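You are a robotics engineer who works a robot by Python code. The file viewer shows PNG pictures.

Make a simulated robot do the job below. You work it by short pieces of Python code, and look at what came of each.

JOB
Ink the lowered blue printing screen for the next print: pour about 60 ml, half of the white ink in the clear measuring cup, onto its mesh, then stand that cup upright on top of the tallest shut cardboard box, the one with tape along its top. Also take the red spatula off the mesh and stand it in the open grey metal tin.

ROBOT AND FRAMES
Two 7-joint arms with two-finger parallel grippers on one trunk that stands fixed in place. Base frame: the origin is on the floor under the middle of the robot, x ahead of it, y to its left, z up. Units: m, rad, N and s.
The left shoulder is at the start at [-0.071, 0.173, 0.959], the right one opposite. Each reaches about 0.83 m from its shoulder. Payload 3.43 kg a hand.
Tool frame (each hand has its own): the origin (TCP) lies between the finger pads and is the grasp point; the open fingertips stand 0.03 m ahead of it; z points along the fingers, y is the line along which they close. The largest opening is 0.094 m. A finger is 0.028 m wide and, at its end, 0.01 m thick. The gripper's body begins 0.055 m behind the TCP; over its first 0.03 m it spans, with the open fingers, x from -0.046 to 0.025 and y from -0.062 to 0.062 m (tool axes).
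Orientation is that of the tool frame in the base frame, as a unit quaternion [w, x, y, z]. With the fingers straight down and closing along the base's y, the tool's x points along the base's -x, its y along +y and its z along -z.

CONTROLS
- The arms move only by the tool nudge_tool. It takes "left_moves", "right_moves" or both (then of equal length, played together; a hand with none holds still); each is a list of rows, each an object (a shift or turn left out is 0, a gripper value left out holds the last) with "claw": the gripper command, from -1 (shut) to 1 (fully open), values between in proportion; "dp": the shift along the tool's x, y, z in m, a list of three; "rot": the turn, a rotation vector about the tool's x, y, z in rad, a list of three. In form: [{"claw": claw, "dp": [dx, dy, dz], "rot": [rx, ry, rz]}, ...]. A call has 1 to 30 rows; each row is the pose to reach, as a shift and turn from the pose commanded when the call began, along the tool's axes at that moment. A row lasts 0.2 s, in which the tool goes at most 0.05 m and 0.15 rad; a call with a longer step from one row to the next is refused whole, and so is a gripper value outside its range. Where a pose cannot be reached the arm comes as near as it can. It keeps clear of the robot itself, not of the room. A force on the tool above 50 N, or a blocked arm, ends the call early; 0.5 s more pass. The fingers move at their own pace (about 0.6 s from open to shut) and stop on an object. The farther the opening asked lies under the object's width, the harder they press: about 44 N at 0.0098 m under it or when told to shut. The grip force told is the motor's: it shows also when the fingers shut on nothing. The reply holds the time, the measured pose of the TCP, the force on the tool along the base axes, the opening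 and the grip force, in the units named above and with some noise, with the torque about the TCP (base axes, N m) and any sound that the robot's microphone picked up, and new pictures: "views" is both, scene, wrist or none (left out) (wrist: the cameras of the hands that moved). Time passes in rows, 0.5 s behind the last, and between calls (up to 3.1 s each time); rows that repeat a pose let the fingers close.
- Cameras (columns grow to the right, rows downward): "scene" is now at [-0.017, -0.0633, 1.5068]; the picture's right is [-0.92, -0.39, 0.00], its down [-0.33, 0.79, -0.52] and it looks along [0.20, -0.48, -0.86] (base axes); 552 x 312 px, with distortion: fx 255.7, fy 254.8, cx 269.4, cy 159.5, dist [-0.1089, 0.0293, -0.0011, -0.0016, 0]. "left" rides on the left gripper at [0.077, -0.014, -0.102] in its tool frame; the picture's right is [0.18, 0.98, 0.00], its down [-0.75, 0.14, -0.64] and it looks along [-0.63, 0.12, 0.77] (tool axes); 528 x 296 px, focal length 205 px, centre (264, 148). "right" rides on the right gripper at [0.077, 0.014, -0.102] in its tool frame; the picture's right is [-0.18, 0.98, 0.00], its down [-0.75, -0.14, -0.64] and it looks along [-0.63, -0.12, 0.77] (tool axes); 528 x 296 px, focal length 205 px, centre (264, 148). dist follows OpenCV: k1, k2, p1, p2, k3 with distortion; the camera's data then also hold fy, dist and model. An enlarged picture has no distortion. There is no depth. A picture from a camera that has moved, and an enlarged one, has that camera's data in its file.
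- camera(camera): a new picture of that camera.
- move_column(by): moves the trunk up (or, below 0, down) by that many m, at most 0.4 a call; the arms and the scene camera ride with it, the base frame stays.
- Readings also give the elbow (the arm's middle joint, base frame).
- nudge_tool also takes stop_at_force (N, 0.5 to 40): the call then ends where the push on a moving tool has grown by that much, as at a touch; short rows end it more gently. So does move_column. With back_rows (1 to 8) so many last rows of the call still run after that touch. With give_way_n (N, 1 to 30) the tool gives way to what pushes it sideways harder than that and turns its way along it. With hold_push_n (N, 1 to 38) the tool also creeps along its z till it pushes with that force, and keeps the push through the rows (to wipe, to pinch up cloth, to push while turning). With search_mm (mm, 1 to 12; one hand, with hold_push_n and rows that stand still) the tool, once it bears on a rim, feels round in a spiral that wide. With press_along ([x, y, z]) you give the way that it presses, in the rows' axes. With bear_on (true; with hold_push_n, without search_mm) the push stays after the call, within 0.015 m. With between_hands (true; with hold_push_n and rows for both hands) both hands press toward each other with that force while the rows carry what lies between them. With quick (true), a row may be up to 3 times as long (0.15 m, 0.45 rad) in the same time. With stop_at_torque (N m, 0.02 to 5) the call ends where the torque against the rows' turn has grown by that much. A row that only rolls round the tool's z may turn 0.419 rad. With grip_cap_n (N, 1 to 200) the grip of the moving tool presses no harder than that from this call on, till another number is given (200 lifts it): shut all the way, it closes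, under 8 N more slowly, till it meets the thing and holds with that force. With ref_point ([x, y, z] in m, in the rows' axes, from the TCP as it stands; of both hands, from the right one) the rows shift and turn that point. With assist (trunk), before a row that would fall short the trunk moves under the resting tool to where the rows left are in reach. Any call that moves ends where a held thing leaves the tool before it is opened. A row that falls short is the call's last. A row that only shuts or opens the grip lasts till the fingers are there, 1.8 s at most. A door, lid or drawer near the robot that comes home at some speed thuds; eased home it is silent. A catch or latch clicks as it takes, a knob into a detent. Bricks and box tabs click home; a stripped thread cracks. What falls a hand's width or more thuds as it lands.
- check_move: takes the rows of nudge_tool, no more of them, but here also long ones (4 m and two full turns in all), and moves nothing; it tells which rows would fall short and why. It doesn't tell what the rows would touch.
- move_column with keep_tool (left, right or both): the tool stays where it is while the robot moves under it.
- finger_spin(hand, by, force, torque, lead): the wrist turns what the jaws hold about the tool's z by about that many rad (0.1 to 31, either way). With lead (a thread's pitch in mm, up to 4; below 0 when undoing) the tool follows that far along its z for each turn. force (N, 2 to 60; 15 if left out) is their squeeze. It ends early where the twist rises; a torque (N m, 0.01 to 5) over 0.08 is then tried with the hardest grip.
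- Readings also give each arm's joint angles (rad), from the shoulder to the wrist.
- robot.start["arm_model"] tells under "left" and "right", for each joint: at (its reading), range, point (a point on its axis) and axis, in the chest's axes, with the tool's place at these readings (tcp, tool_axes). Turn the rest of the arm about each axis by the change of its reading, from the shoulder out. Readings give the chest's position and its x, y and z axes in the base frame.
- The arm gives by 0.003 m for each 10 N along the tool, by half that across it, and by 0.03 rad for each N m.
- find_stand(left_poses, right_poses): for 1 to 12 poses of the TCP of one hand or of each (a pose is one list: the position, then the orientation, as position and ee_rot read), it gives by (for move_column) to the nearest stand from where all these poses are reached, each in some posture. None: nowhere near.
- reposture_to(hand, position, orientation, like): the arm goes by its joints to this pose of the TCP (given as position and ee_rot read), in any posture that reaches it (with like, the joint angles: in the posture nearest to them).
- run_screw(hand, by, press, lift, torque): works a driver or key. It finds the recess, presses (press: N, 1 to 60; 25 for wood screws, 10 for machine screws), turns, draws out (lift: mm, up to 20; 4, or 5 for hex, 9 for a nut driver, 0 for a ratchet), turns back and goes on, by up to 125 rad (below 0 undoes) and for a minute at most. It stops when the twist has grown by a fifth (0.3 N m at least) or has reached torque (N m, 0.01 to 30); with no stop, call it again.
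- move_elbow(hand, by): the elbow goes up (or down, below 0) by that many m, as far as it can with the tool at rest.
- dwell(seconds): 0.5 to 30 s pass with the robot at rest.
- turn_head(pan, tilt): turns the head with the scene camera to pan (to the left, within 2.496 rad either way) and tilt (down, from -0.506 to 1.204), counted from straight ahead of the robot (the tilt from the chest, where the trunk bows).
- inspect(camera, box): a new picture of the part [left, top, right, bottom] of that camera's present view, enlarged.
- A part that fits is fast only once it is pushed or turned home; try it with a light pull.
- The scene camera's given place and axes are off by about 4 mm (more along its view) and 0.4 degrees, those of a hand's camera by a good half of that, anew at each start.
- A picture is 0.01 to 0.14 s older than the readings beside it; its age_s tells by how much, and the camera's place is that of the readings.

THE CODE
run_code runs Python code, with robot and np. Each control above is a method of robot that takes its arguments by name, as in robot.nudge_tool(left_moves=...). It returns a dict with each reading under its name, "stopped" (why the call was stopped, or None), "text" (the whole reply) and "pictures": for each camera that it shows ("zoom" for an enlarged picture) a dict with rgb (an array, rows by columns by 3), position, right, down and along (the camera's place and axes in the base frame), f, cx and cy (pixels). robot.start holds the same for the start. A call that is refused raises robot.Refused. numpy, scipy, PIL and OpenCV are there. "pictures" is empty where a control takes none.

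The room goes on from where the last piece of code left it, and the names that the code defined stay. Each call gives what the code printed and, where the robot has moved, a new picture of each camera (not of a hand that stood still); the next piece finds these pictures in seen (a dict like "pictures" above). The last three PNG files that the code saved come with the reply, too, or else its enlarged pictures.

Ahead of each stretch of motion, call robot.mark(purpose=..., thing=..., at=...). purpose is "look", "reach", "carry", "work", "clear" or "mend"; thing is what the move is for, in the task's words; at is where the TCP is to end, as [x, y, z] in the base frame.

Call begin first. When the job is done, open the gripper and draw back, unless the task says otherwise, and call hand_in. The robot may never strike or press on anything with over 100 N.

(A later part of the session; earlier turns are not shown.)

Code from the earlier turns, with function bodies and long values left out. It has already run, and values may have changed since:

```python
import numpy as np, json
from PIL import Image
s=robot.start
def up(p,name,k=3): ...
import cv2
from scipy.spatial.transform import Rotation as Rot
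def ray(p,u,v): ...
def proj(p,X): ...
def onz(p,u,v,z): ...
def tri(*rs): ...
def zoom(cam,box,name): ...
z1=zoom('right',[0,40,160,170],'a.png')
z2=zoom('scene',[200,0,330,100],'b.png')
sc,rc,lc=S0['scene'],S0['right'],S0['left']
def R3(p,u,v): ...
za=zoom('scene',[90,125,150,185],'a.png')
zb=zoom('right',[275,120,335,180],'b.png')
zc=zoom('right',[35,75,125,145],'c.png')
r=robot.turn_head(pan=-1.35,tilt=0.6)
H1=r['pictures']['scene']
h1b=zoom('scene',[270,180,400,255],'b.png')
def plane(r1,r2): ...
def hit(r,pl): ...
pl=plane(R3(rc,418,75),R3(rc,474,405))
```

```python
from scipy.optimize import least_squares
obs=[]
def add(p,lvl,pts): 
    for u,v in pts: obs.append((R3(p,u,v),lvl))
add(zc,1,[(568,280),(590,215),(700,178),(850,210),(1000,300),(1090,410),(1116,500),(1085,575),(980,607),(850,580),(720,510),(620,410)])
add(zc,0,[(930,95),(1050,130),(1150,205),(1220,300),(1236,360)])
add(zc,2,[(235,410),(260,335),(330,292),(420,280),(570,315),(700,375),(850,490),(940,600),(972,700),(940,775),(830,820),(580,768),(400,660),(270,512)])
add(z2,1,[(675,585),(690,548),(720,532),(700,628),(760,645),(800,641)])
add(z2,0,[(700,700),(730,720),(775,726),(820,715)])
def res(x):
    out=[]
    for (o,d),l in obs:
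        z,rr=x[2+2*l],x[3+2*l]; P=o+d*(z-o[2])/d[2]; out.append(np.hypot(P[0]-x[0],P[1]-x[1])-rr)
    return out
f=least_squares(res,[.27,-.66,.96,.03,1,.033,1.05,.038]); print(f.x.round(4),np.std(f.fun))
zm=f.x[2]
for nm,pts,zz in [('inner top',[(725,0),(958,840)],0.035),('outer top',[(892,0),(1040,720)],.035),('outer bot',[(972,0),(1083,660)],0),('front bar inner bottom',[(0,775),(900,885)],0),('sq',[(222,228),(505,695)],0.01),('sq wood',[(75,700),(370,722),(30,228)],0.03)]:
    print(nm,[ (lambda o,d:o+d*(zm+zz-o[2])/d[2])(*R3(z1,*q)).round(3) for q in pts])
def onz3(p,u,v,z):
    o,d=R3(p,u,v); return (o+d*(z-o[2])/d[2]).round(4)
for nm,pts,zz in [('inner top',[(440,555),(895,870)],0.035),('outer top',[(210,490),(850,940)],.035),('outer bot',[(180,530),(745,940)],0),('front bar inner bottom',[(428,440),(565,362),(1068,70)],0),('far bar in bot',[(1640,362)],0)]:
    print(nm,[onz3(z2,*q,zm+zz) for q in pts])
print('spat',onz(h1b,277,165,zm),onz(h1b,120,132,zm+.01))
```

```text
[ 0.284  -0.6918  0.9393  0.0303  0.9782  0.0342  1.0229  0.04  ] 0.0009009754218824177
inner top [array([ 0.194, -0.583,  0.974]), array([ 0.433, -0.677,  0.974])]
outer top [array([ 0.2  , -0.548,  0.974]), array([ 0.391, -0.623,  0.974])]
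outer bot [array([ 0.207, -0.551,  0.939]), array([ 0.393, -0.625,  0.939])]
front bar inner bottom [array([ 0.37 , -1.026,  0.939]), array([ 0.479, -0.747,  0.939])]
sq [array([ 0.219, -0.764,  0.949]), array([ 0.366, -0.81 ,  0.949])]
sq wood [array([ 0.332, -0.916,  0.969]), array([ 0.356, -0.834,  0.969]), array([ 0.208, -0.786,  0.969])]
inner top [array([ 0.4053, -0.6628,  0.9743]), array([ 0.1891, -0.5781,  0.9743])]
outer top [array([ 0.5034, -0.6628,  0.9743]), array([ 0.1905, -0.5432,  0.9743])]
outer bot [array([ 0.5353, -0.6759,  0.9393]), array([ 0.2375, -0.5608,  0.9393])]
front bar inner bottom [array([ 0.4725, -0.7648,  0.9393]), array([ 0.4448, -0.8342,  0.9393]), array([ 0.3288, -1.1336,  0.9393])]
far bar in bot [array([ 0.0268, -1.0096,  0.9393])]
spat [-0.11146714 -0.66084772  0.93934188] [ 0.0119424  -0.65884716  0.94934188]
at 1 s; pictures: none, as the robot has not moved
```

```python
AM=s['arm_model']['right']
q0=np.array(AM['at']);LO,HI=np.array(AM['range']).T
PT=np.array(AM['point']);AX=np.array(AM['axis']);AX/=np.linalg.norm(AX,axis=1)[:,None]
CH=[np.array(s['chest position']),np.array(s['chest axes']).T]
def rv(a,t):
    K=np.array([[0,-a[2],a[1]],[a[2],0,-a[0]],[-a[1],a[0],0]]);return np.eye(3)+np.sin(t)*K+(1-np.cos(t))*K@K
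def fk(q,ch=None):
    ch=ch or CH
    R=ch[1].copy();t=ch[0].copy();pts=[];axs=[]
    for i in range(7):
        pts.append(R@PT[i]+t);axs.append(R@AX[i])
        Ri=rv(AX[i],q[i]-q0[i]); t=t+R@(PT[i]-Ri@PT[i]); R=R@Ri
    return R@np.array(AM['tcp'])+t,R@np.array(AM['tool_axes']).T,np.array(pts),np.array(axs)
p,Rm,pts,_=fk(q0);print(p,Rm.round(3),pts.round(3))
def ik(P,Rt,q,ch=None,it=100):
    q=np.array(q,float)
    for _ in range(it):
        p,R,pts,axs=fk(q,ch)
        e=np.r_[P-p,0.3*Rot.from_matrix(Rt@R.T).as_rotvec()]
        if np.linalg.norm(e)<2e-4: break
        J=np.vstack([np.cross(axs,p-pts).T,0.3*axs.T])
        dq=J.T@np.linalg.solve(J@J.T+1e-4*np.eye(6),e)
        act=((q<=LO+1e-6)&(dq<0))|((q>=HI-1e-6)&(dq>0))
        if act.any():
            J[:,act]=0;dq=J.T@np.linalg.solve(J@J.T+1e-4*np.eye(6),e)
        m=np.abs(dq).max(); dq*=min(1,0.3/max(m,1e-9)); q=np.clip(q+dq,LO,HI)
    return q,np.linalg.norm(e)
def tool(az,pitch,camup=True):
    az,pitch=np.radians([az,pitch])
    z=np.array([np.cos(az)*np.cos(pitch),np.sin(az)*np.cos(pitch),-np.sin(pitch)])
    x=np.array([np.cos(az)*np.sin(pitch),np.sin(az)*np.sin(pitch),np.cos(pitch)])
    if not camup:x=-x
    return np.c_[x,np.cross(z,x),z]
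rng=np.random.default_rng(0)
def sols(P,Rt,n=60,ch=None):
    out=[]
    for _ in range(n):
        q,e=ik(np.array(P),Rt,rng.uniform(LO,HI),ch)
        if e<1e-3: out.append(q)
    return out
np.set_printoptions(precision=3,suppress=True,linewidth=160)
S=sols([.284,-.692,.995],tool(-60,35))
S.sort(key=lambda q:fk(q)[2][3][2])
for q in S: print(q,fk(q)[2][3],fk(q)[2][5],round(min((q-LO).min(),(HI-q).min()),2))
```

```text
[ 0.24060152 -0.3561      1.20757536] [[-1.  0.  0.]
 [ 0.  1.  0.]
 [-0.  0. -1.]] [[-0.096 -0.12   0.813]
 [-0.071 -0.174  0.96 ]
 [-0.062 -0.205  1.051]
 [-0.005 -0.28   1.259]
 [ 0.062 -0.31   1.329]
 [ 0.241 -0.356  1.413]
 [ 0.241 -0.356  1.343]]
[ 1.393  1.463  2.545  1.589  0.485 -1.657  0.566] [-0.004 -0.486  0.902] [ 0.2   -0.547  1.113] 0.02
[ 1.397  1.461  2.541  1.589  0.49  -1.655  0.57 ] [-0.005 -0.486  0.902] [ 0.2   -0.547  1.113] 0.02
[-1.744 -1.461 -0.601  1.589  0.491 -1.655  0.571] [-0.005 -0.486  0.903] [ 0.2   -0.547  1.113] 0.01
[ 1.447  1.424  2.482  1.589 -2.588  1.622 -2.514] [-0.017 -0.491  0.914] [ 0.2   -0.546  1.113] 0.08
[ 0.328  1.458 -2.537  1.589 -0.768 -1.476 -0.567] [ 0.222 -0.31   0.929] [ 0.2   -0.547  1.113] 0.03
[-1.537 -1.279 -0.85   1.589  0.76  -1.483  0.808] [-0.054 -0.498  0.961] [ 0.2   -0.547  1.113] 0.19
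[ 0.146  1.303 -2.32   1.589 -0.97  -1.282 -0.733] [ 0.235 -0.277  0.986] [ 0.2   -0.547  1.113] 0.25
[ 1.67   1.202  2.209  1.589  0.847 -1.406  0.882] [-0.067 -0.497  0.986] [ 0.2   -0.547  1.113] 0.36
[-1.398 -1.101 -1.031  1.589 -2.193  1.304 -2.177] [-0.079 -0.493  1.018] [ 0.2   -0.547  1.113] 0.36
[ 1.761  1.075  2.086  1.589 -2.169  1.278 -2.157] [-0.082 -0.491  1.026] [ 0.2   -0.547  1.113] 0.48
[ 1.764  1.071  2.082  1.588  0.977 -1.273  0.987] [-0.082 -0.491  1.028] [ 0.2   -0.547  1.113] 0.48
[ 1.785  1.036  2.051  1.589 -2.133  1.238 -2.13 ] [-0.084 -0.488  1.038] [ 0.2   -0.547  1.113] 0.47
[-1.324 -0.981 -1.138  1.589  1.056 -1.181  1.048] [-0.087 -0.484  1.055] [ 0.2   -0.547  1.113] 0.48
[-0.08   0.996 -2.017  1.589  1.892  0.925  2.211] [ 0.218 -0.249  1.085] [ 0.2   -0.547  1.113] 0.55
[-0.134  0.894 -1.931  1.589  1.811  0.81   2.168] [ 0.205 -0.247  1.114] [ 0.2   -0.547  1.113] 0.63
[-0.182  0.784 -1.841  1.589  1.723  0.688  2.132] [ 0.187 -0.249  1.142] [ 0.2   -0.547  1.113] 0.73
[ 1.975  0.546  1.635  1.589 -1.753  0.727 -1.894] [-0.069 -0.425  1.165] [ 0.2   -0.546  1.113] 0.28
[ 1.927  0.309  1.338  1.588  1.595 -0.472  1.283] [-0.034 -0.383  1.205] [ 0.2   -0.547  1.113] 0.32
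[-1.233 -0.288 -1.845  1.589 -1.524  0.448 -1.86 ] [-0.029 -0.379  1.208] [ 0.2   -0.547  1.113] 0.72
[ 1.893  0.274  1.267  1.588  1.634 -0.433  1.278] [-0.027 -0.376  1.209] [ 0.2   -0.547  1.113] 0.36
[-0.242  0.4   -1.477  1.588  1.284  0.275  2.192] [ 0.107 -0.279  1.21 ] [ 0.2   -0.547  1.113] 0.81
[ 1.859  0.249  1.205  1.589 -1.478  0.404 -1.867] [-0.022 -0.371  1.212] [ 0.2   -0.546  1.113] 0.39
[ 1.852  0.244  1.193  1.588  1.672 -0.399  1.271] [-0.021 -0.371  1.213] [ 0.2   -0.547  1.113] 0.4
[ 1.663  0.174  0.924  1.589 -1.358  0.314 -1.906] [-0.005 -0.356  1.22 ] [ 0.2   -0.546  1.113] 0.59
[-0.182  0.29  -1.301  1.589 -2.206 -0.166 -0.706] [ 0.081 -0.293  1.22 ] [ 0.2   -0.547  1.113] 0.66
[ 1.638  0.169  0.892  1.588 -1.342  0.307 -1.915] [-0.004 -0.355  1.22 ] [ 0.2   -0.547  1.113] 0.61
[ 1.539  0.151  0.769  1.589  1.84  -0.283  1.208] [ 0.001 -0.35   1.222] [ 0.2   -0.547  1.113] 0.71
[-0.135  0.25  -1.212  1.589 -2.443 -0.133 -0.508] [ 0.071 -0.299  1.223] [ 0.2   -0.547  1.113] 0.42
[-0.065  0.214 -1.101  1.589  0.347  0.112  2.949] [ 0.062 -0.305  1.225] [ 0.2   -0.547  1.113] 0.05
[-0.062  0.213 -1.098  1.589 -2.802 -0.111 -0.187] [ 0.062 -0.306  1.225] [ 0.2   -0.547  1.113] 0.06
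[ 1.192  0.121  0.367  1.589  1.971 -0.226  1.13 ] [ 0.013 -0.341  1.225] [ 0.2   -0.547  1.113] 0.89
[-0.052  0.209 -1.082  1.589 -2.85  -0.11  -0.143] [ 0.06  -0.306  1.225] [ 0.2   -0.547  1.113] 0.01
[-0.056  0.21  -1.088  1.59  -2.84  -0.11  -0.151] [ 0.061 -0.306  1.225] [ 0.2   -0.546  1.113] 0.02
[ 1.033  0.115  0.188  1.589  2.03  -0.207  1.089] [ 0.018 -0.337  1.226] [ 0.2   -0.547  1.113] 0.83
[ 0.777  0.114 -0.097  1.589 -1.006  0.18  -2.131] [ 0.024 -0.332  1.226] [ 0.2   -0.546  1.113] 0.87
[ 0.084  0.17  -0.899  1.589 -0.22   0.108 -2.816] [ 0.049 -0.314  1.226] [ 0.2   -0.547  1.113] 0.19
[ 0.723  0.115 -0.157  1.589 -0.98   0.174 -2.152] [ 0.026 -0.331  1.227] [ 0.2   -0.546  1.113] 0.85
[ 0.106  0.165 -0.872  1.589  2.862 -0.11   0.379] [ 0.048 -0.315  1.227] [ 0.2   -0.547  1.113] 0.0
[ 0.106  0.165 -0.872  1.589  2.862 -0.11   0.379] [ 0.048 -0.315  1.227] [ 0.2   -0.547  1.113] 0.0
[ 0.287  0.139 -0.652  1.589 -0.632  0.128 -2.445] [ 0.039 -0.321  1.227] [ 0.2   -0.546  1.113] 0.56
[ 0.394  0.129 -0.528  1.589  2.391 -0.139  0.799] [ 0.035 -0.324  1.227] [ 0.2   -0.546  1.113] 0.47
[ 0.353  0.132 -0.575  1.589 -0.711  0.135 -2.375] [ 0.037 -0.323  1.227] [ 0.2   -0.546  1.113] 0.63
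at 1 s; pictures: none, as the robot has not moved
```

```python
def projN(p,X):
    d=X-p['position']; x,y,z=d@p['right'],d@p['down'],d@p['along']; bad=z<0.02
    z=np.where(bad,1,z);x=x/z;y=y/z
    if p.get('dist') is not None:
        k1,k2,p1,p2,k3=p['dist']; r2=x*x+y*y; k=1+k1*r2+k2*r2*r2+k3*r2**3
        x,y=x*k+2*p1*x*y+p2*(r2+2*x*x), y*k+p1*(r2+2*y*y)+2*p2*x*y
    return np.where(bad,-9,p['f']*x+p['cx']),np.where(bad,-9,p.get('fy',p['f'])*y+p['cy'])
def top(p,z,xr,yr,k=1400,grid=0.1):
    xs=np.arange(xr[0],xr[1],1/k);ys=np.arange(yr[1],yr[0],-1/k)
    X,Y=np.meshgrid(xs,ys);u,v=projN(p,np.dstack([X,Y,np.full_like(X,z)]))
    im=cv2.remap(p['rgb'],u.astype('f4'),v.astype('f4'),cv2.INTER_CUBIC).copy()
    for g in np.arange(np.ceil(xr[0]/grid)*grid,xr[1],grid):
        c=int((g-xr[0])*k);cv2.line(im,(c,0),(c,im.shape[0]),(0,255,0),1);cv2.putText(im,'%.2f'%g,(c+2,14),0,.5,(255,255,0),1)
    for g in np.arange(np.ceil(yr[0]/grid)*grid,yr[1],grid):
        c=int((yr[1]-g)*k);cv2.line(im,(0,c),(im.shape[1],c),(0,255,0),1);cv2.putText(im,'%.2f'%g,(2,c-2),0,.5,(255,255,0),1)
    return im
for p,n in ((H1,'a.png'),(sc,'b.png'),(rc,'c.png')):
    Image.fromarray(top(p,zm,(-.35,.6),(-1.2,-.35),k=1100)).save(n)
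```

```text
at 1 s; pictures: a.png, b.png, c.png
```

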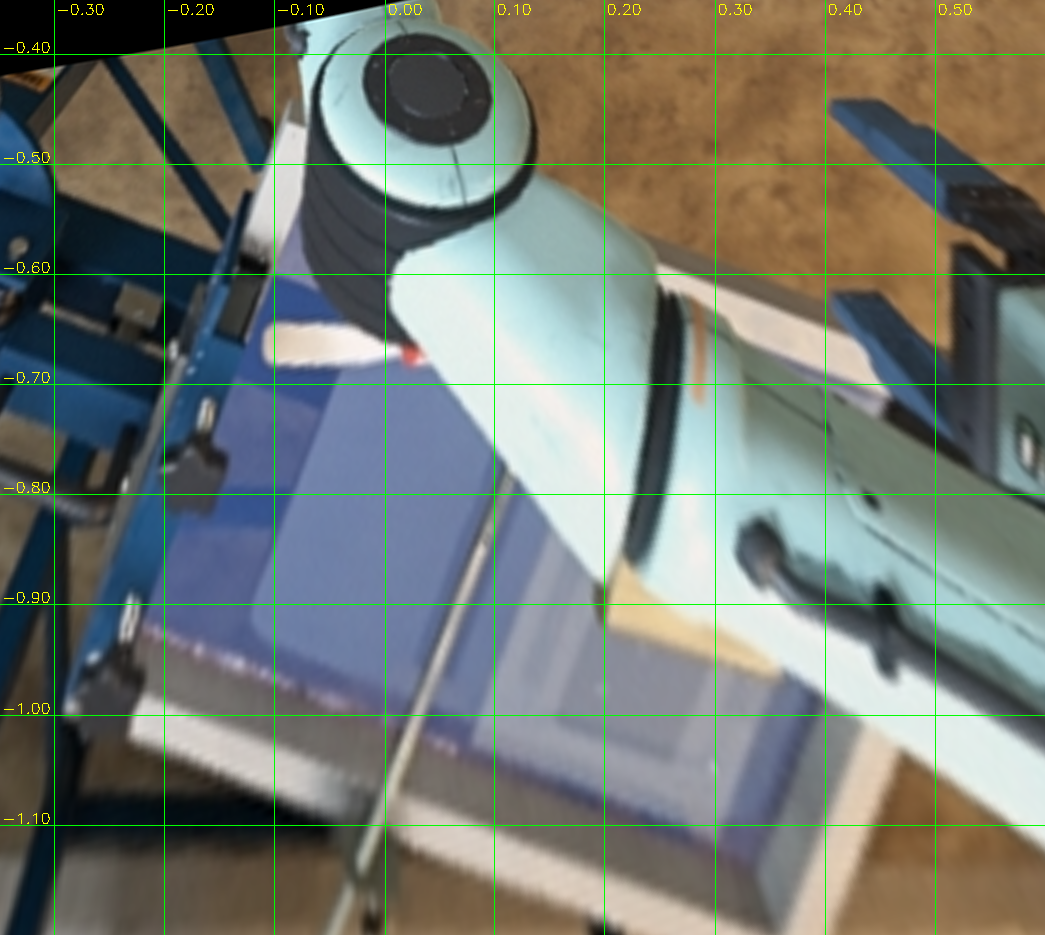

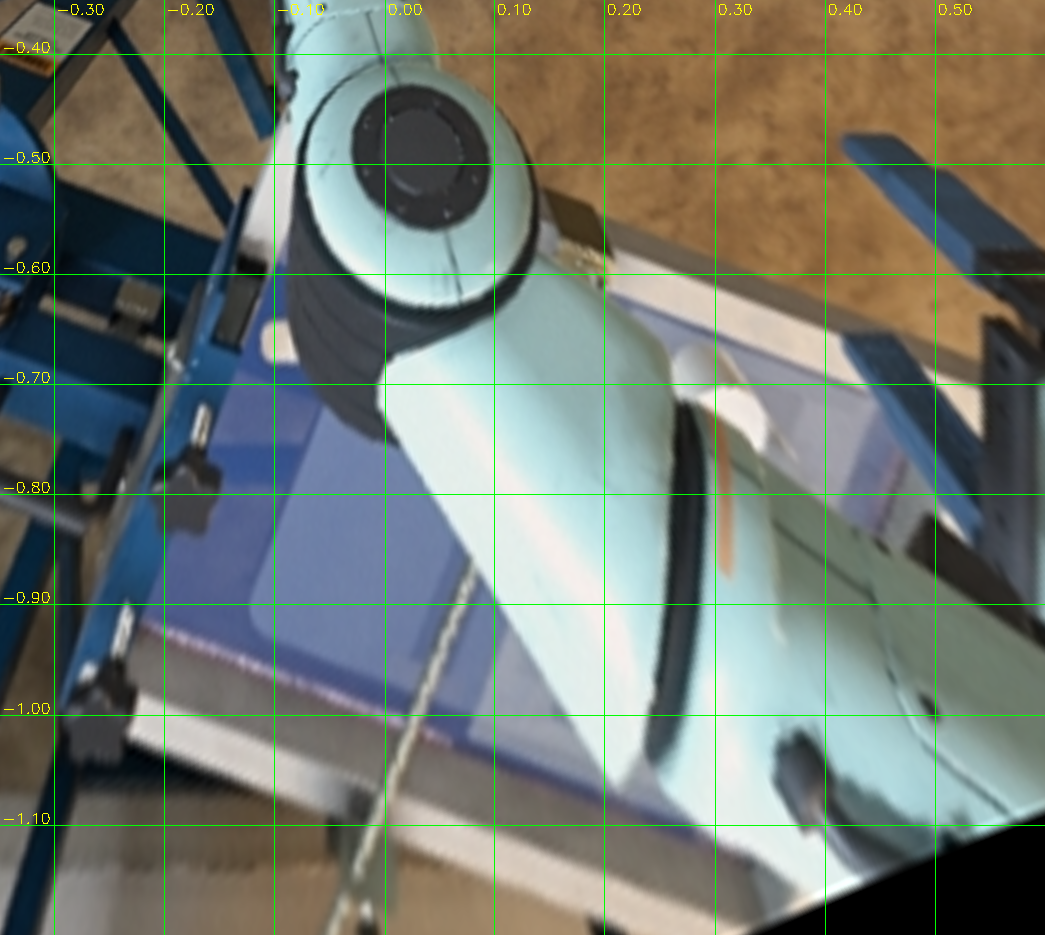

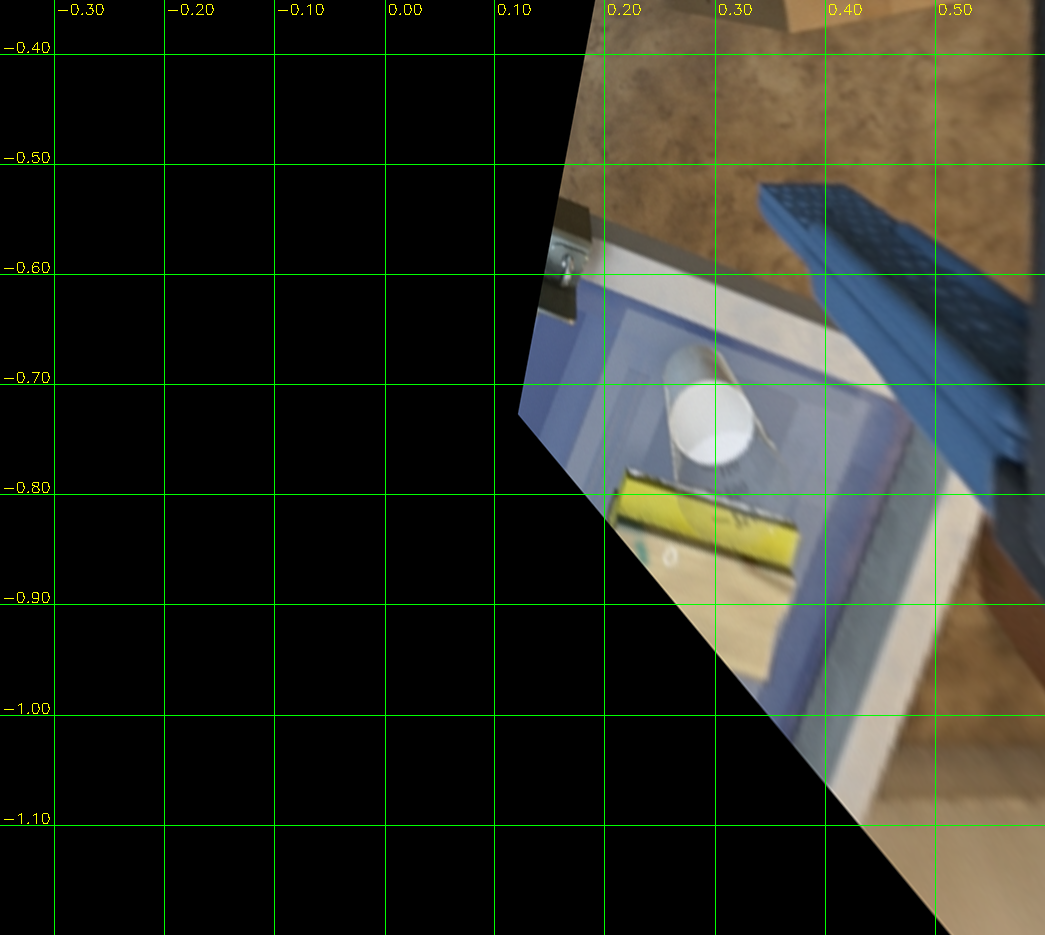

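```python
from scipy.spatial.transform import Slerp
def quat(R): x,y,z,w=Rot.from_matrix(R).as_quat(); return [float(w),float(x),float(y),float(z)]
def mat(q): return Rot.from_quat([q[1],q[2],q[3],q[0]]).as_matrix()
def tilt(R,daz,ang):
    d=np.array([np.cos(np.radians(daz)),np.sin(np.radians(daz)),0]); return rv(np.cross([0,0,1],d),np.radians(ang))@R
def sim(q,keys,ch=None):
    P,R,_,_=fk(q,ch)
    for nm,P1,R1 in keys:
        P1=np.array(P1);sl=Slerp([0,1],Rot.from_matrix([R,R1]));em=0
        for t in np.linspace(0,1,25)[1:]:
            q,e=ik(P+(P1-P)*t,sl(t).as_matrix(),q,ch);em=max(em,e)
        P,R=P1,R1; f_=fk(q,ch)[2];print('%-8s'%nm,q,'elb',f_[3],'wr',f_[5],round(em,4))
    return q
for az,daz in ((-95,-180),(-95,-40)):
    keys=[('pre',[.293,-.59,1.075],tool(az,35)),('grasp',[.284,-.692,.995],tool(az,35)),('lift',[.284,-.692,1.1],tool(az,35)),('over',[-.02,-.79,1.1],tool(-110,35)),
    ('pour',[-.02,-.79,1.04],tilt(tool(-110,35),daz,68)),('back',[-.02,-.79,1.1],tool(-110,35)),('mid',[.42,-.45,1.1],tool(-60,35)),('box',[.53,-.13,.76],tool(-25,35)),('up',[.42,-.4,1.1],tool(-60,35)),('spat',[.05,-.67,.97],tool(-186,65)),('spatup',[.05,-.64,1.2],tool(-150,25)),('tin',[.669,-.287,1.0],tool(-30,25))]
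    sim(q0,keys);print()
```

```text
pre      [ 0.687  0.089  0.339  1.461 -1.307  1.214 -1.504] elb [ 0.033 -0.311  1.235] wr [ 0.308 -0.423  1.193] 0.0005
grasp    [ 0.829  0.294  0.244  1.33  -1.348  0.962 -1.508] elb [ 0.062 -0.358  1.191] wr [ 0.299 -0.525  1.113] 0.0
lift     [ 0.814  0.25   0.298  1.059 -1.195  1.122 -1.829] elb [ 0.057 -0.348  1.201] wr [ 0.299 -0.525  1.218] 0.0001
over     [ 1.357  0.071 -0.031  1.299 -0.621  0.635 -2.211] elb [-0.013 -0.337  1.234] wr [ 0.037 -0.632  1.218] 0.0
pour     [ 2.251  0.204  0.646  1.405  1.112  0.591 -3.002] elb [-0.068 -0.361  1.225] wr [-0.097 -0.652  1.161] 0.03
back     [ 1.845  0.08   0.509  1.299 -0.714  0.66  -2.158] elb [-0.023 -0.339  1.235] wr [ 0.037 -0.632  1.218] 0.0263
mid      [ 1.995 -0.371  1.574  1.517 -0.773  0.682 -1.975] elb [ 0.061 -0.191  1.255] wr [ 0.336 -0.305  1.218] 0.0
box      [ 2.144 -1.466  1.809  1.663 -0.53  -0.129 -1.416] elb [0.148 0.054 1.034] wr [ 0.378 -0.059  0.878] 0.0001
up       [ 1.863 -0.457  1.5    1.573 -0.732  0.716 -1.919] elb [ 0.055 -0.157  1.258] wr [ 0.336 -0.255  1.218] 0.0
spat     [ 1.779  0.573  1.238  0.984 -0.986  1.843 -0.775] elb [-0.045 -0.441  1.142] wr [ 0.136 -0.679  1.156] 0.0374
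spatup   [ 1.72   0.15   1.146  1.063 -1.462  1.905 -1.513] elb [-0.002 -0.345  1.226] wr [ 0.211 -0.547  1.287] 0.0
tin      [ 0.299  0.988  1.143  0.862 -2.252  1.041 -1.969] elb [ 0.223 -0.278  1.049] wr [ 0.508 -0.194  1.087] 0.0002

pre      [ 0.687  0.089  0.339  1.461 -1.307  1.214 -1.504] elb [ 0.033 -0.311  1.235] wr [ 0.308 -0.423  1.193] 0.0005
grasp    [ 0.829  0.294  0.244  1.33  -1.348  0.962 -1.508] elb [ 0.062 -0.358  1.191] wr [ 0.299 -0.525  1.113] 0.0
lift     [ 0.814  0.25   0.298  1.059 -1.195  1.122 -1.829] elb [ 0.057 -0.348  1.201] wr [ 0.299 -0.525  1.218] 0.0001
over     [ 1.357  0.071 -0.031  1.299 -0.621  0.635 -2.211] elb [-0.013 -0.337  1.234] wr [ 0.037 -0.632  1.218] 0.0
pour     [ 1.337  0.697  0.591  0.474 -1.512  1.707 -3.002] elb [ 0.024 -0.458  1.085] wr [ 0.148 -0.725  1.137] 0.0002
back     [ 2.129  0.101  0.838  1.299 -0.79   0.684 -2.117] elb [-0.031 -0.341  1.235] wr [ 0.037 -0.632  1.218] 0.0
mid      [ 2.026 -0.539  1.409  1.516 -0.383  0.582 -2.234] elb [ 0.081 -0.149  1.245] wr [ 0.336 -0.305  1.218] 0.0
box      [ 2.157 -1.417  1.861  1.663 -0.139 -0.11  -1.856] elb [0.152 0.045 1.045] wr [ 0.378 -0.059  0.878] 0.0
up       [ 1.911 -0.628  1.356  1.573 -0.358  0.62  -2.175] elb [ 0.073 -0.114  1.244] wr [ 0.336 -0.255  1.218] 0.0
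spat     [ 1.779  0.573  1.238  0.984 -0.986  1.843 -0.775] elb [-0.045 -0.441  1.142] wr [ 0.136 -0.679  1.156] 0.0374
spatup   [ 1.72   0.15   1.146  1.063 -1.462  1.905 -1.513] elb [-0.002 -0.345  1.226] wr [ 0.211 -0.547  1.287] 0.0
tin      [ 0.299  0.988  1.143  0.862 -2.252  1.041 -1.969] elb [ 0.223 -0.278  1.049] wr [ 0.508 -0.194  1.087] 0.0002
at 1 s; pictures: none, as the robot has not moved
```

```python
CMD=[np.array(s['right_position']),mat(s['right_ee_rot'])]
def rows_of(poses):
    P0,R0=CMD;out=[]
    for e in poses:
        P,R=e[0],e[1]
        d={'dp':[float(v) for v in R0.T@(np.array(P)-P0)],'rot':[float(v) for v in Rot.from_matrix(R0.T@R).as_rotvec()]}
        if len(e)>2 and e[2] is not None:d['claw']=float(e[2])
        out.append(d)
    return out
def chk(poses):
    r=robot.check_move(right_moves=rows_of(poses));return r
keys=[([.293,-.59,1.075],tool(-95,35)),([.284,-.692,.995],tool(-95,35)),([.284,-.692,1.1],tool(-95,35)),([-.0,-.8,1.1],tool(-125,35)),([0,-.8,1.04],tilt(tool(-125,35),-190,68)),([-.0,-.8,1.1],tool(-125,35)),([.42,-.45,1.1],tool(-70,35)),([.53,-.13,.76],tool(-25,35))]
r=chk(keys);print(r)
def swiv(q,by,ch=None):
    P,R,_,_=fk(q,ch);n=int(abs(by)/0.05)+1
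    for _ in range(n):
        p,_,pts,axs=fk(q,ch);J=np.vstack([np.cross(axs,p-pts).T,axs.T]);nv=np.linalg.svd(J)[2][-1]
        e2=fk(q+1e-4*nv,ch)[2][3];a=pts[5]-pts[1];a/=np.linalg.norm(a);t=np.cross(a,pts[3]-pts[1]);g=(e2-pts[3])@t/(t@t)/1e-4
        q,_=ik(P,R,q+nv*np.clip(by/n/g,-.3,.3),ch)
    return q
qg,_=ik(np.array([.284,-.692,1.1]),tool(-95,35),[0.814,0.25,0.298,1.059,-1.195,1.122,-1.829])
for az,daz in ((-125,-190),(-140,-200),(-140,-230),(-155,-215),(-130,-50)):
    print(az,daz)
    sim(qg,[('over',[0,-.8,1.08],tool(az,35)),('p35',[0,-.8,1.06],tilt(tool(az,35),daz,35)),('pour',[0,-.8,1.04],tilt(tool(az,35),daz,70))])
```

```text
{'stopped': None, 'text': 'every row is in reach', 'every row is in reach': '', 'pictures': {}}
-125 -190
over     [ 1.282  0.236  0.052  1.081 -0.877  0.968 -1.864] elb [ 0.004 -0.377  1.201] wr [ 0.096 -0.662  1.198] 0.0002
p35      [ 1.545  0.124  0.121  1.293 -0.211  0.554 -1.944] elb [-0.019 -0.352  1.226] wr [ 0.017 -0.648  1.197] 0.0002
pour     [ 1.978  0.118  0.398  1.524  1.252  0.402 -2.939] elb [-0.04  -0.348  1.231] wr [-0.059 -0.635  1.147] 0.0
-140 -200
over     [ 1.23   0.427  0.074  0.736 -0.937  1.317 -1.781] elb [ 0.021 -0.415  1.156] wr [ 0.129 -0.692  1.198] 0.0002
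p35      [ 1.479  0.198  0.155  1.136 -0.501  0.81  -1.538] elb [-0.013 -0.371  1.211] wr [ 0.051 -0.664  1.205] 0.0001
pour     [ 1.891  0.101  0.385  1.488  0.591  0.291 -2.13 ] elb [-0.032 -0.345  1.233] wr [-0.027 -0.635  1.159] 0.0002
-140 -230
over     [ 1.23   0.427  0.074  0.736 -0.937  1.317 -1.781] elb [ 0.021 -0.415  1.156] wr [ 0.129 -0.692  1.198] 0.0002
p35      [ 1.246  0.163 -0.004  1.343 -1.132  0.728 -0.926] elb [ 0.001 -0.359  1.216] wr [ 0.085 -0.64   1.156] 0.0002
pour     [ 1.218  0.129 -0.072  1.676 -2.092  0.618  0.533] elb [-0.001 -0.35   1.223] wr [ 0.058 -0.607  1.08 ] 0.0
-155 -215
over     [ 1.418  0.714  1.206  0.417 -1.957  1.837 -1.721] elb [ 0.019 -0.455  1.094] wr [ 0.151 -0.706  1.19 ] 0.0231
p35      [ 1.311  0.754  1.54   0.035 -2.051  1.54  -1.539] elb [ 0.044 -0.447  1.092] wr [ 0.095 -0.713  1.22 ] 0.0301
pour     [ 1.443  0.774  1.88   0.035 -2.01   1.266 -1.263] elb [ 0.015 -0.454  1.098] wr [ 0.039 -0.728  1.218] 0.0951
-130 -50
over     [ 1.264  0.289  0.061  0.988 -0.901  1.081 -1.821] elb [ 0.009 -0.389  1.189] wr [ 0.108 -0.671  1.198] 0.0002
p35      [ 1.205  0.804  0.763  0.108 -1.713  1.729 -2.576] elb [ 0.059 -0.455  1.055] wr [ 0.154 -0.716  1.168] 0.0133
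pour     [ 1.155  0.924  1.034  0.108 -2.342  1.911 -3.002] elb [ 0.078 -0.455  1.024] wr [ 0.187 -0.723  1.103] 0.049
at 1 s; pictures: scene
```

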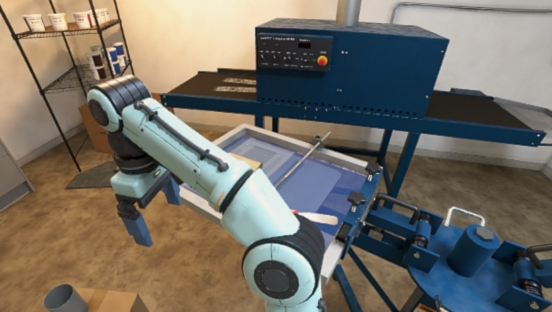

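```python
from scipy.interpolate import CubicSpline
from scipy.spatial.transform import RotationSpline
LAST={}
def brief(r):
    for k in ('stopped','clock','right_position','right_ee_rot','right_force','right_moment','right_width','right_gripper_force','right_joint angles','right_elbow','chest position'):
        print(k,r.get(k),end='; ')
    print()
    for l in r['text'].split('\n'):
        if not l.startswith(('left_','right_','clock','chest','head','trunk')): print('  >>',l)
def go(poses,**kw):
    r=robot.nudge_tool(right_moves=rows_of(poses),**kw);LAST.clear();LAST.update(r)
    P,R=np.array(poses[-1][0]),poses[-1][1]
    Pm,Rm=np.array(r['right_position']),mat(r['right_ee_rot'])
    print('err mm',((Pm-P)*1000).round(1),'deg',np.degrees(Rot.from_matrix(Rm@R.T).as_rotvec()).round(2))
    if r['stopped']: CMD[:]=[Pm,Rm]
    else: CMD[:]=[P,R]
    CH[:]=[np.array(r['chest position']),np.array(r['chest axes']).T]
    brief(r);return r
def ease(t,a=0.25):
    t=np.asarray(t,float);v=1/(1-a)
    return np.where(t<a,v*t*t/(2*a),np.where(t>1-a,1-v*(1-t)**2/(2*a),v*(t-a/2)))
def path(keys,step=0.04,rstep=0.13,n=None,claw=None,a=0.25):
    Ps=np.array([CMD[0]]+[np.array(k[0],float) for k in keys]);Rs=Rot.from_matrix([CMD[1]]+[k[1] for k in keys])
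    d=[max(np.linalg.norm(Ps[i+1]-Ps[i])/step,(Rs[i].inv()*Rs[i+1]).magnitude()/rstep,1e-3) for i in range(len(keys))]
    T=np.r_[0,np.cumsum(d)]
    from scipy.interpolate import PchipInterpolator
    cs=PchipInterpolator(T,Ps);rs=Slerp(T,Rs)
    n=n or int(np.ceil(T[-1]/(1-a)))
    while True:
        tt=np.clip(ease(np.arange(0,n+1)/n,a)*T[-1],0,T[-1]);P=cs(tt);R=rs(tt)
        if np.linalg.norm(np.diff(P,axis=0),axis=1).max()<0.0495 and (R[:-1].inv()*R[1:]).magnitude().max()<0.148:break
        n+=1
    return [(P[i],R[i].as_matrix(),claw) for i in range(1,n+1)]
CUP=np.array([.284,-.692,zm])
Rg=tool(-105,38)
G=np.array([CUP[0],CUP[1],0.987])-0.01*Rg[:,2]
PRE=G-0.10*Rg[:,2]
ps=path([(PRE,Rg)],claw=1);print(len(ps),PRE,chk(ps)['text'])
robot.mark(purpose="reach",thing="clear measuring cup",at=[float(v) for v in G])
r=go(ps,views='both');A=r['pictures']
up(A['right'],'a.png');up(A['scene'],'b.png')
```

```text
16 [ 0.306 -0.608  1.055] every row is in reach
err mm [-0.2  1.1 -1. ] deg [ 0.11 -0.01 -0.38]
stopped None; clock 4.8; right_position [0.3062, -0.6072, 1.0537]; right_ee_rot [-0.348, -0.545, 0.715, -0.265]; right_force [0.3, 0.5, 0.0]; right_moment [-0.02, 0.03, 0.02]; right_width 0.0941; right_gripper_force 0.0; right_joint angles [0.469, 0.26, 0.084, 1.211, -1.204, 1.34, -1.503]; right_elbow [0.078, -0.3246, 1.2062]; chest position [-0.1006, -0.0005, 0.9648]; 
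  >> right joints allow a turn about the tool's z of: [4.538, -1.396]
at 5 s; pictures: scene, right, a.png, b.png
```

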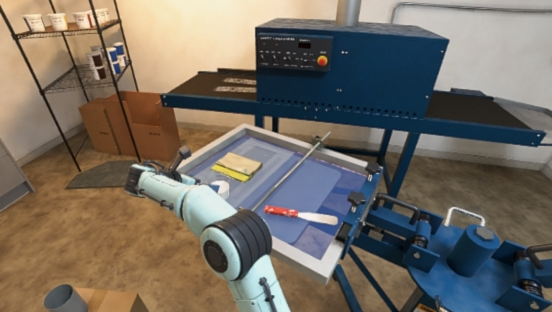

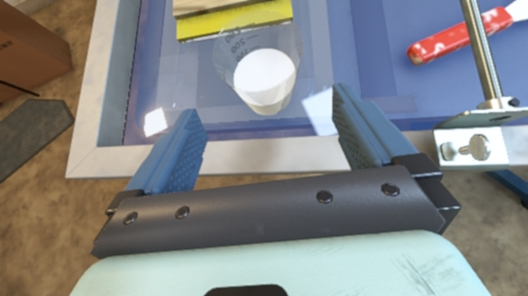

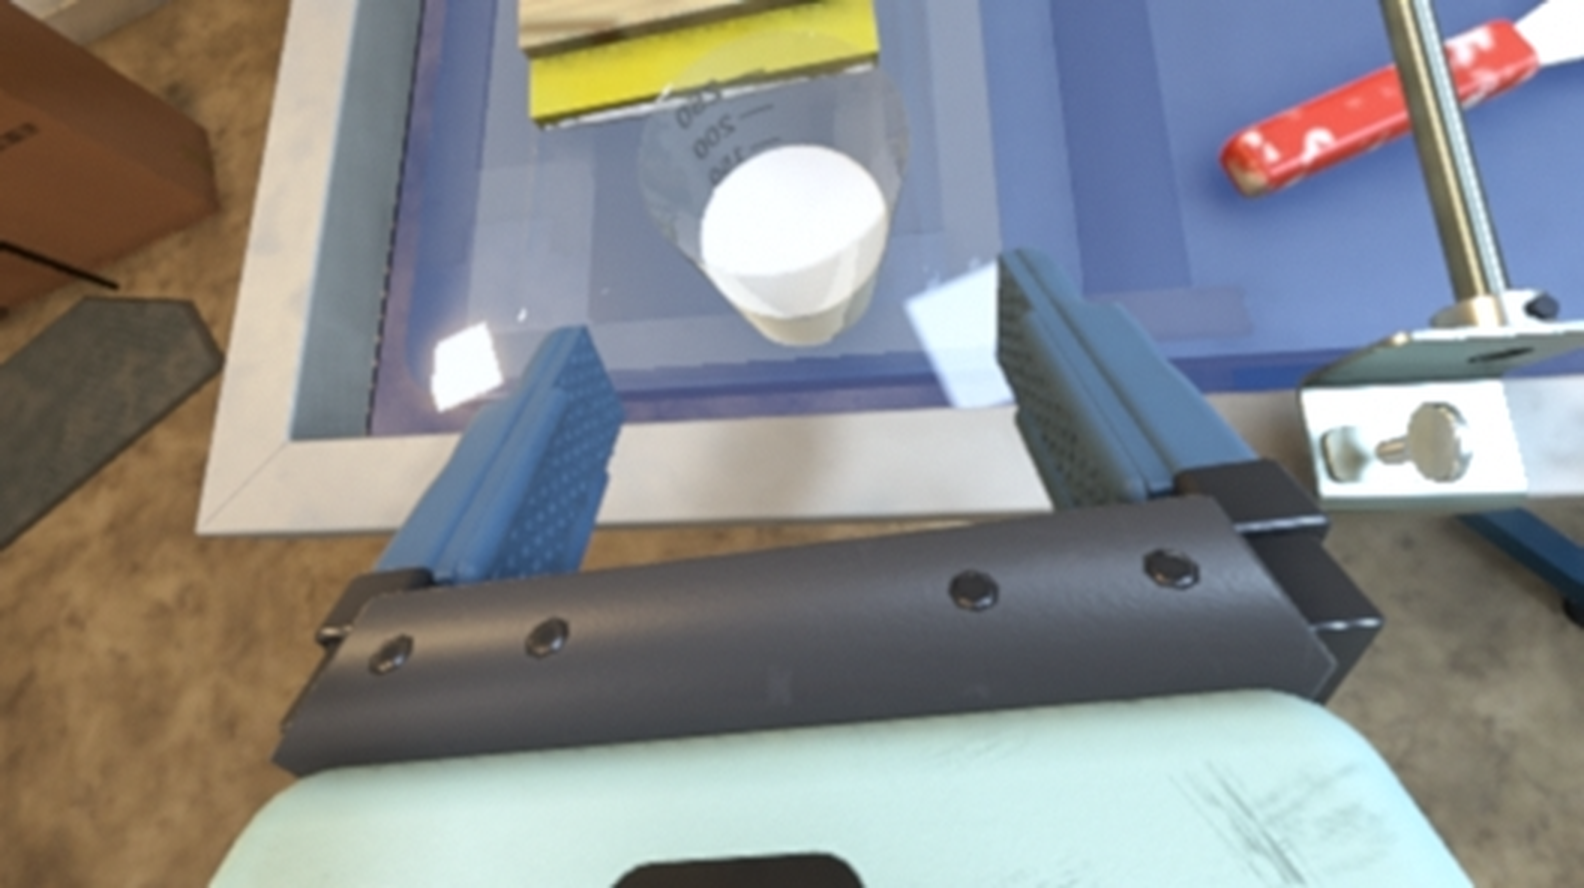

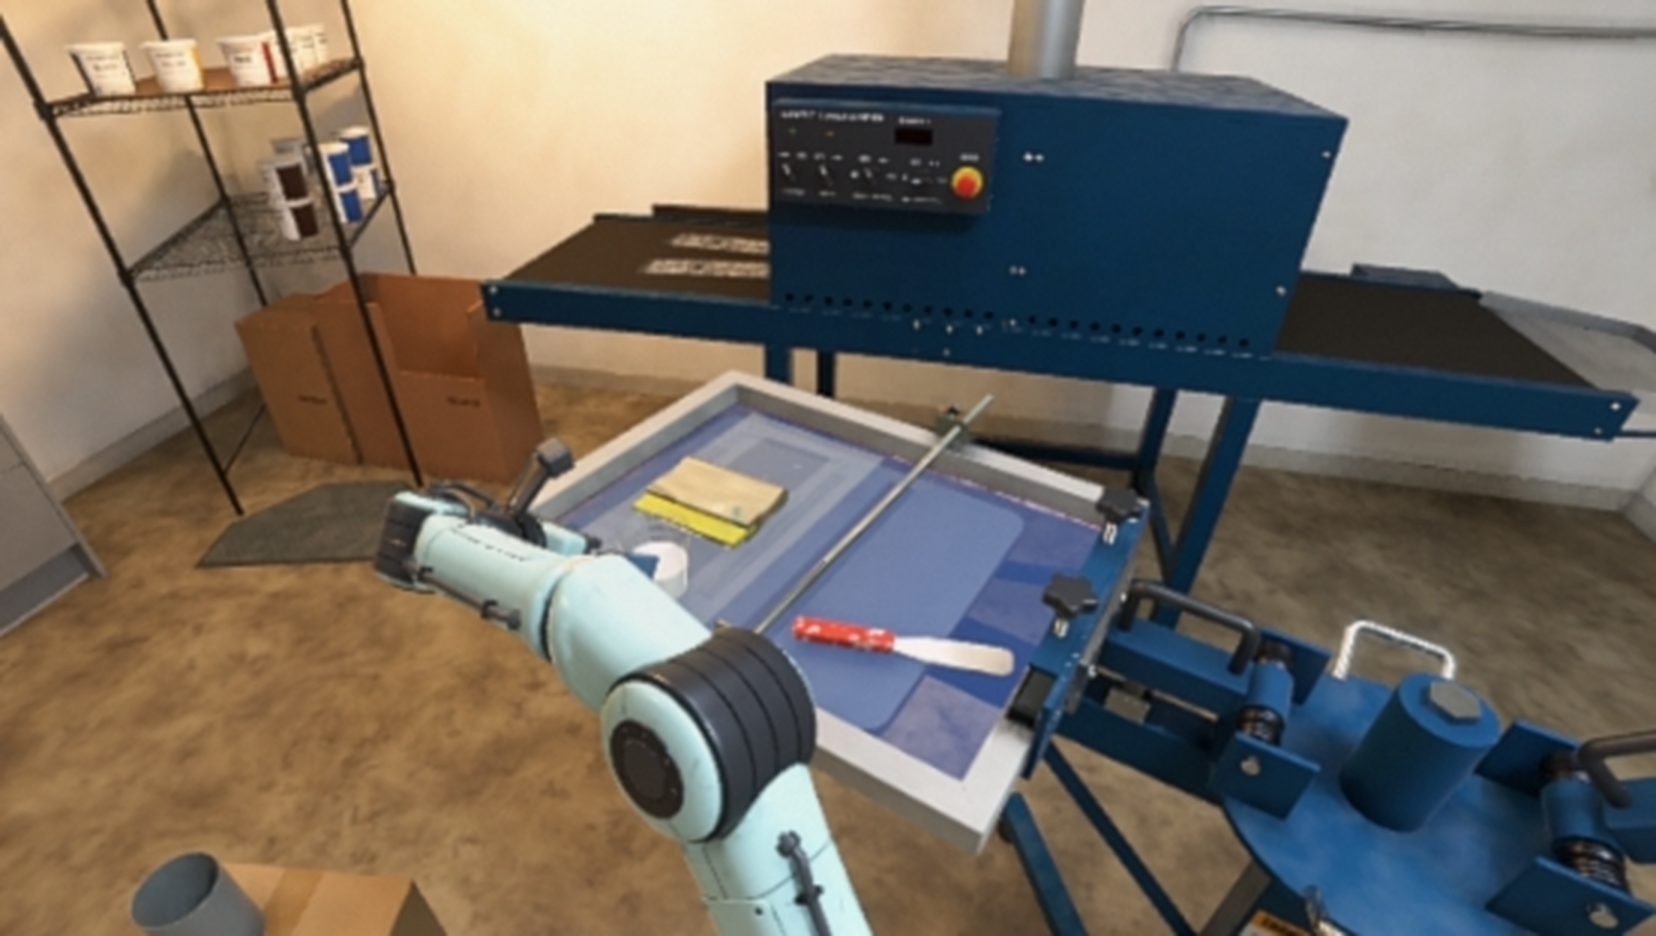

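```python
a1=zoom('right',[195,5,325,120],'a.png');up(a1,'a.png')
a2=zoom('scene',[235,185,345,235],'b.png');up(a2,'b.png')
a3=zoom('right',[395,0,528,75],'c.png');up(a3,'c.png')
```

```text
at 5 s; pictures: a.png, b.png, c.png
```

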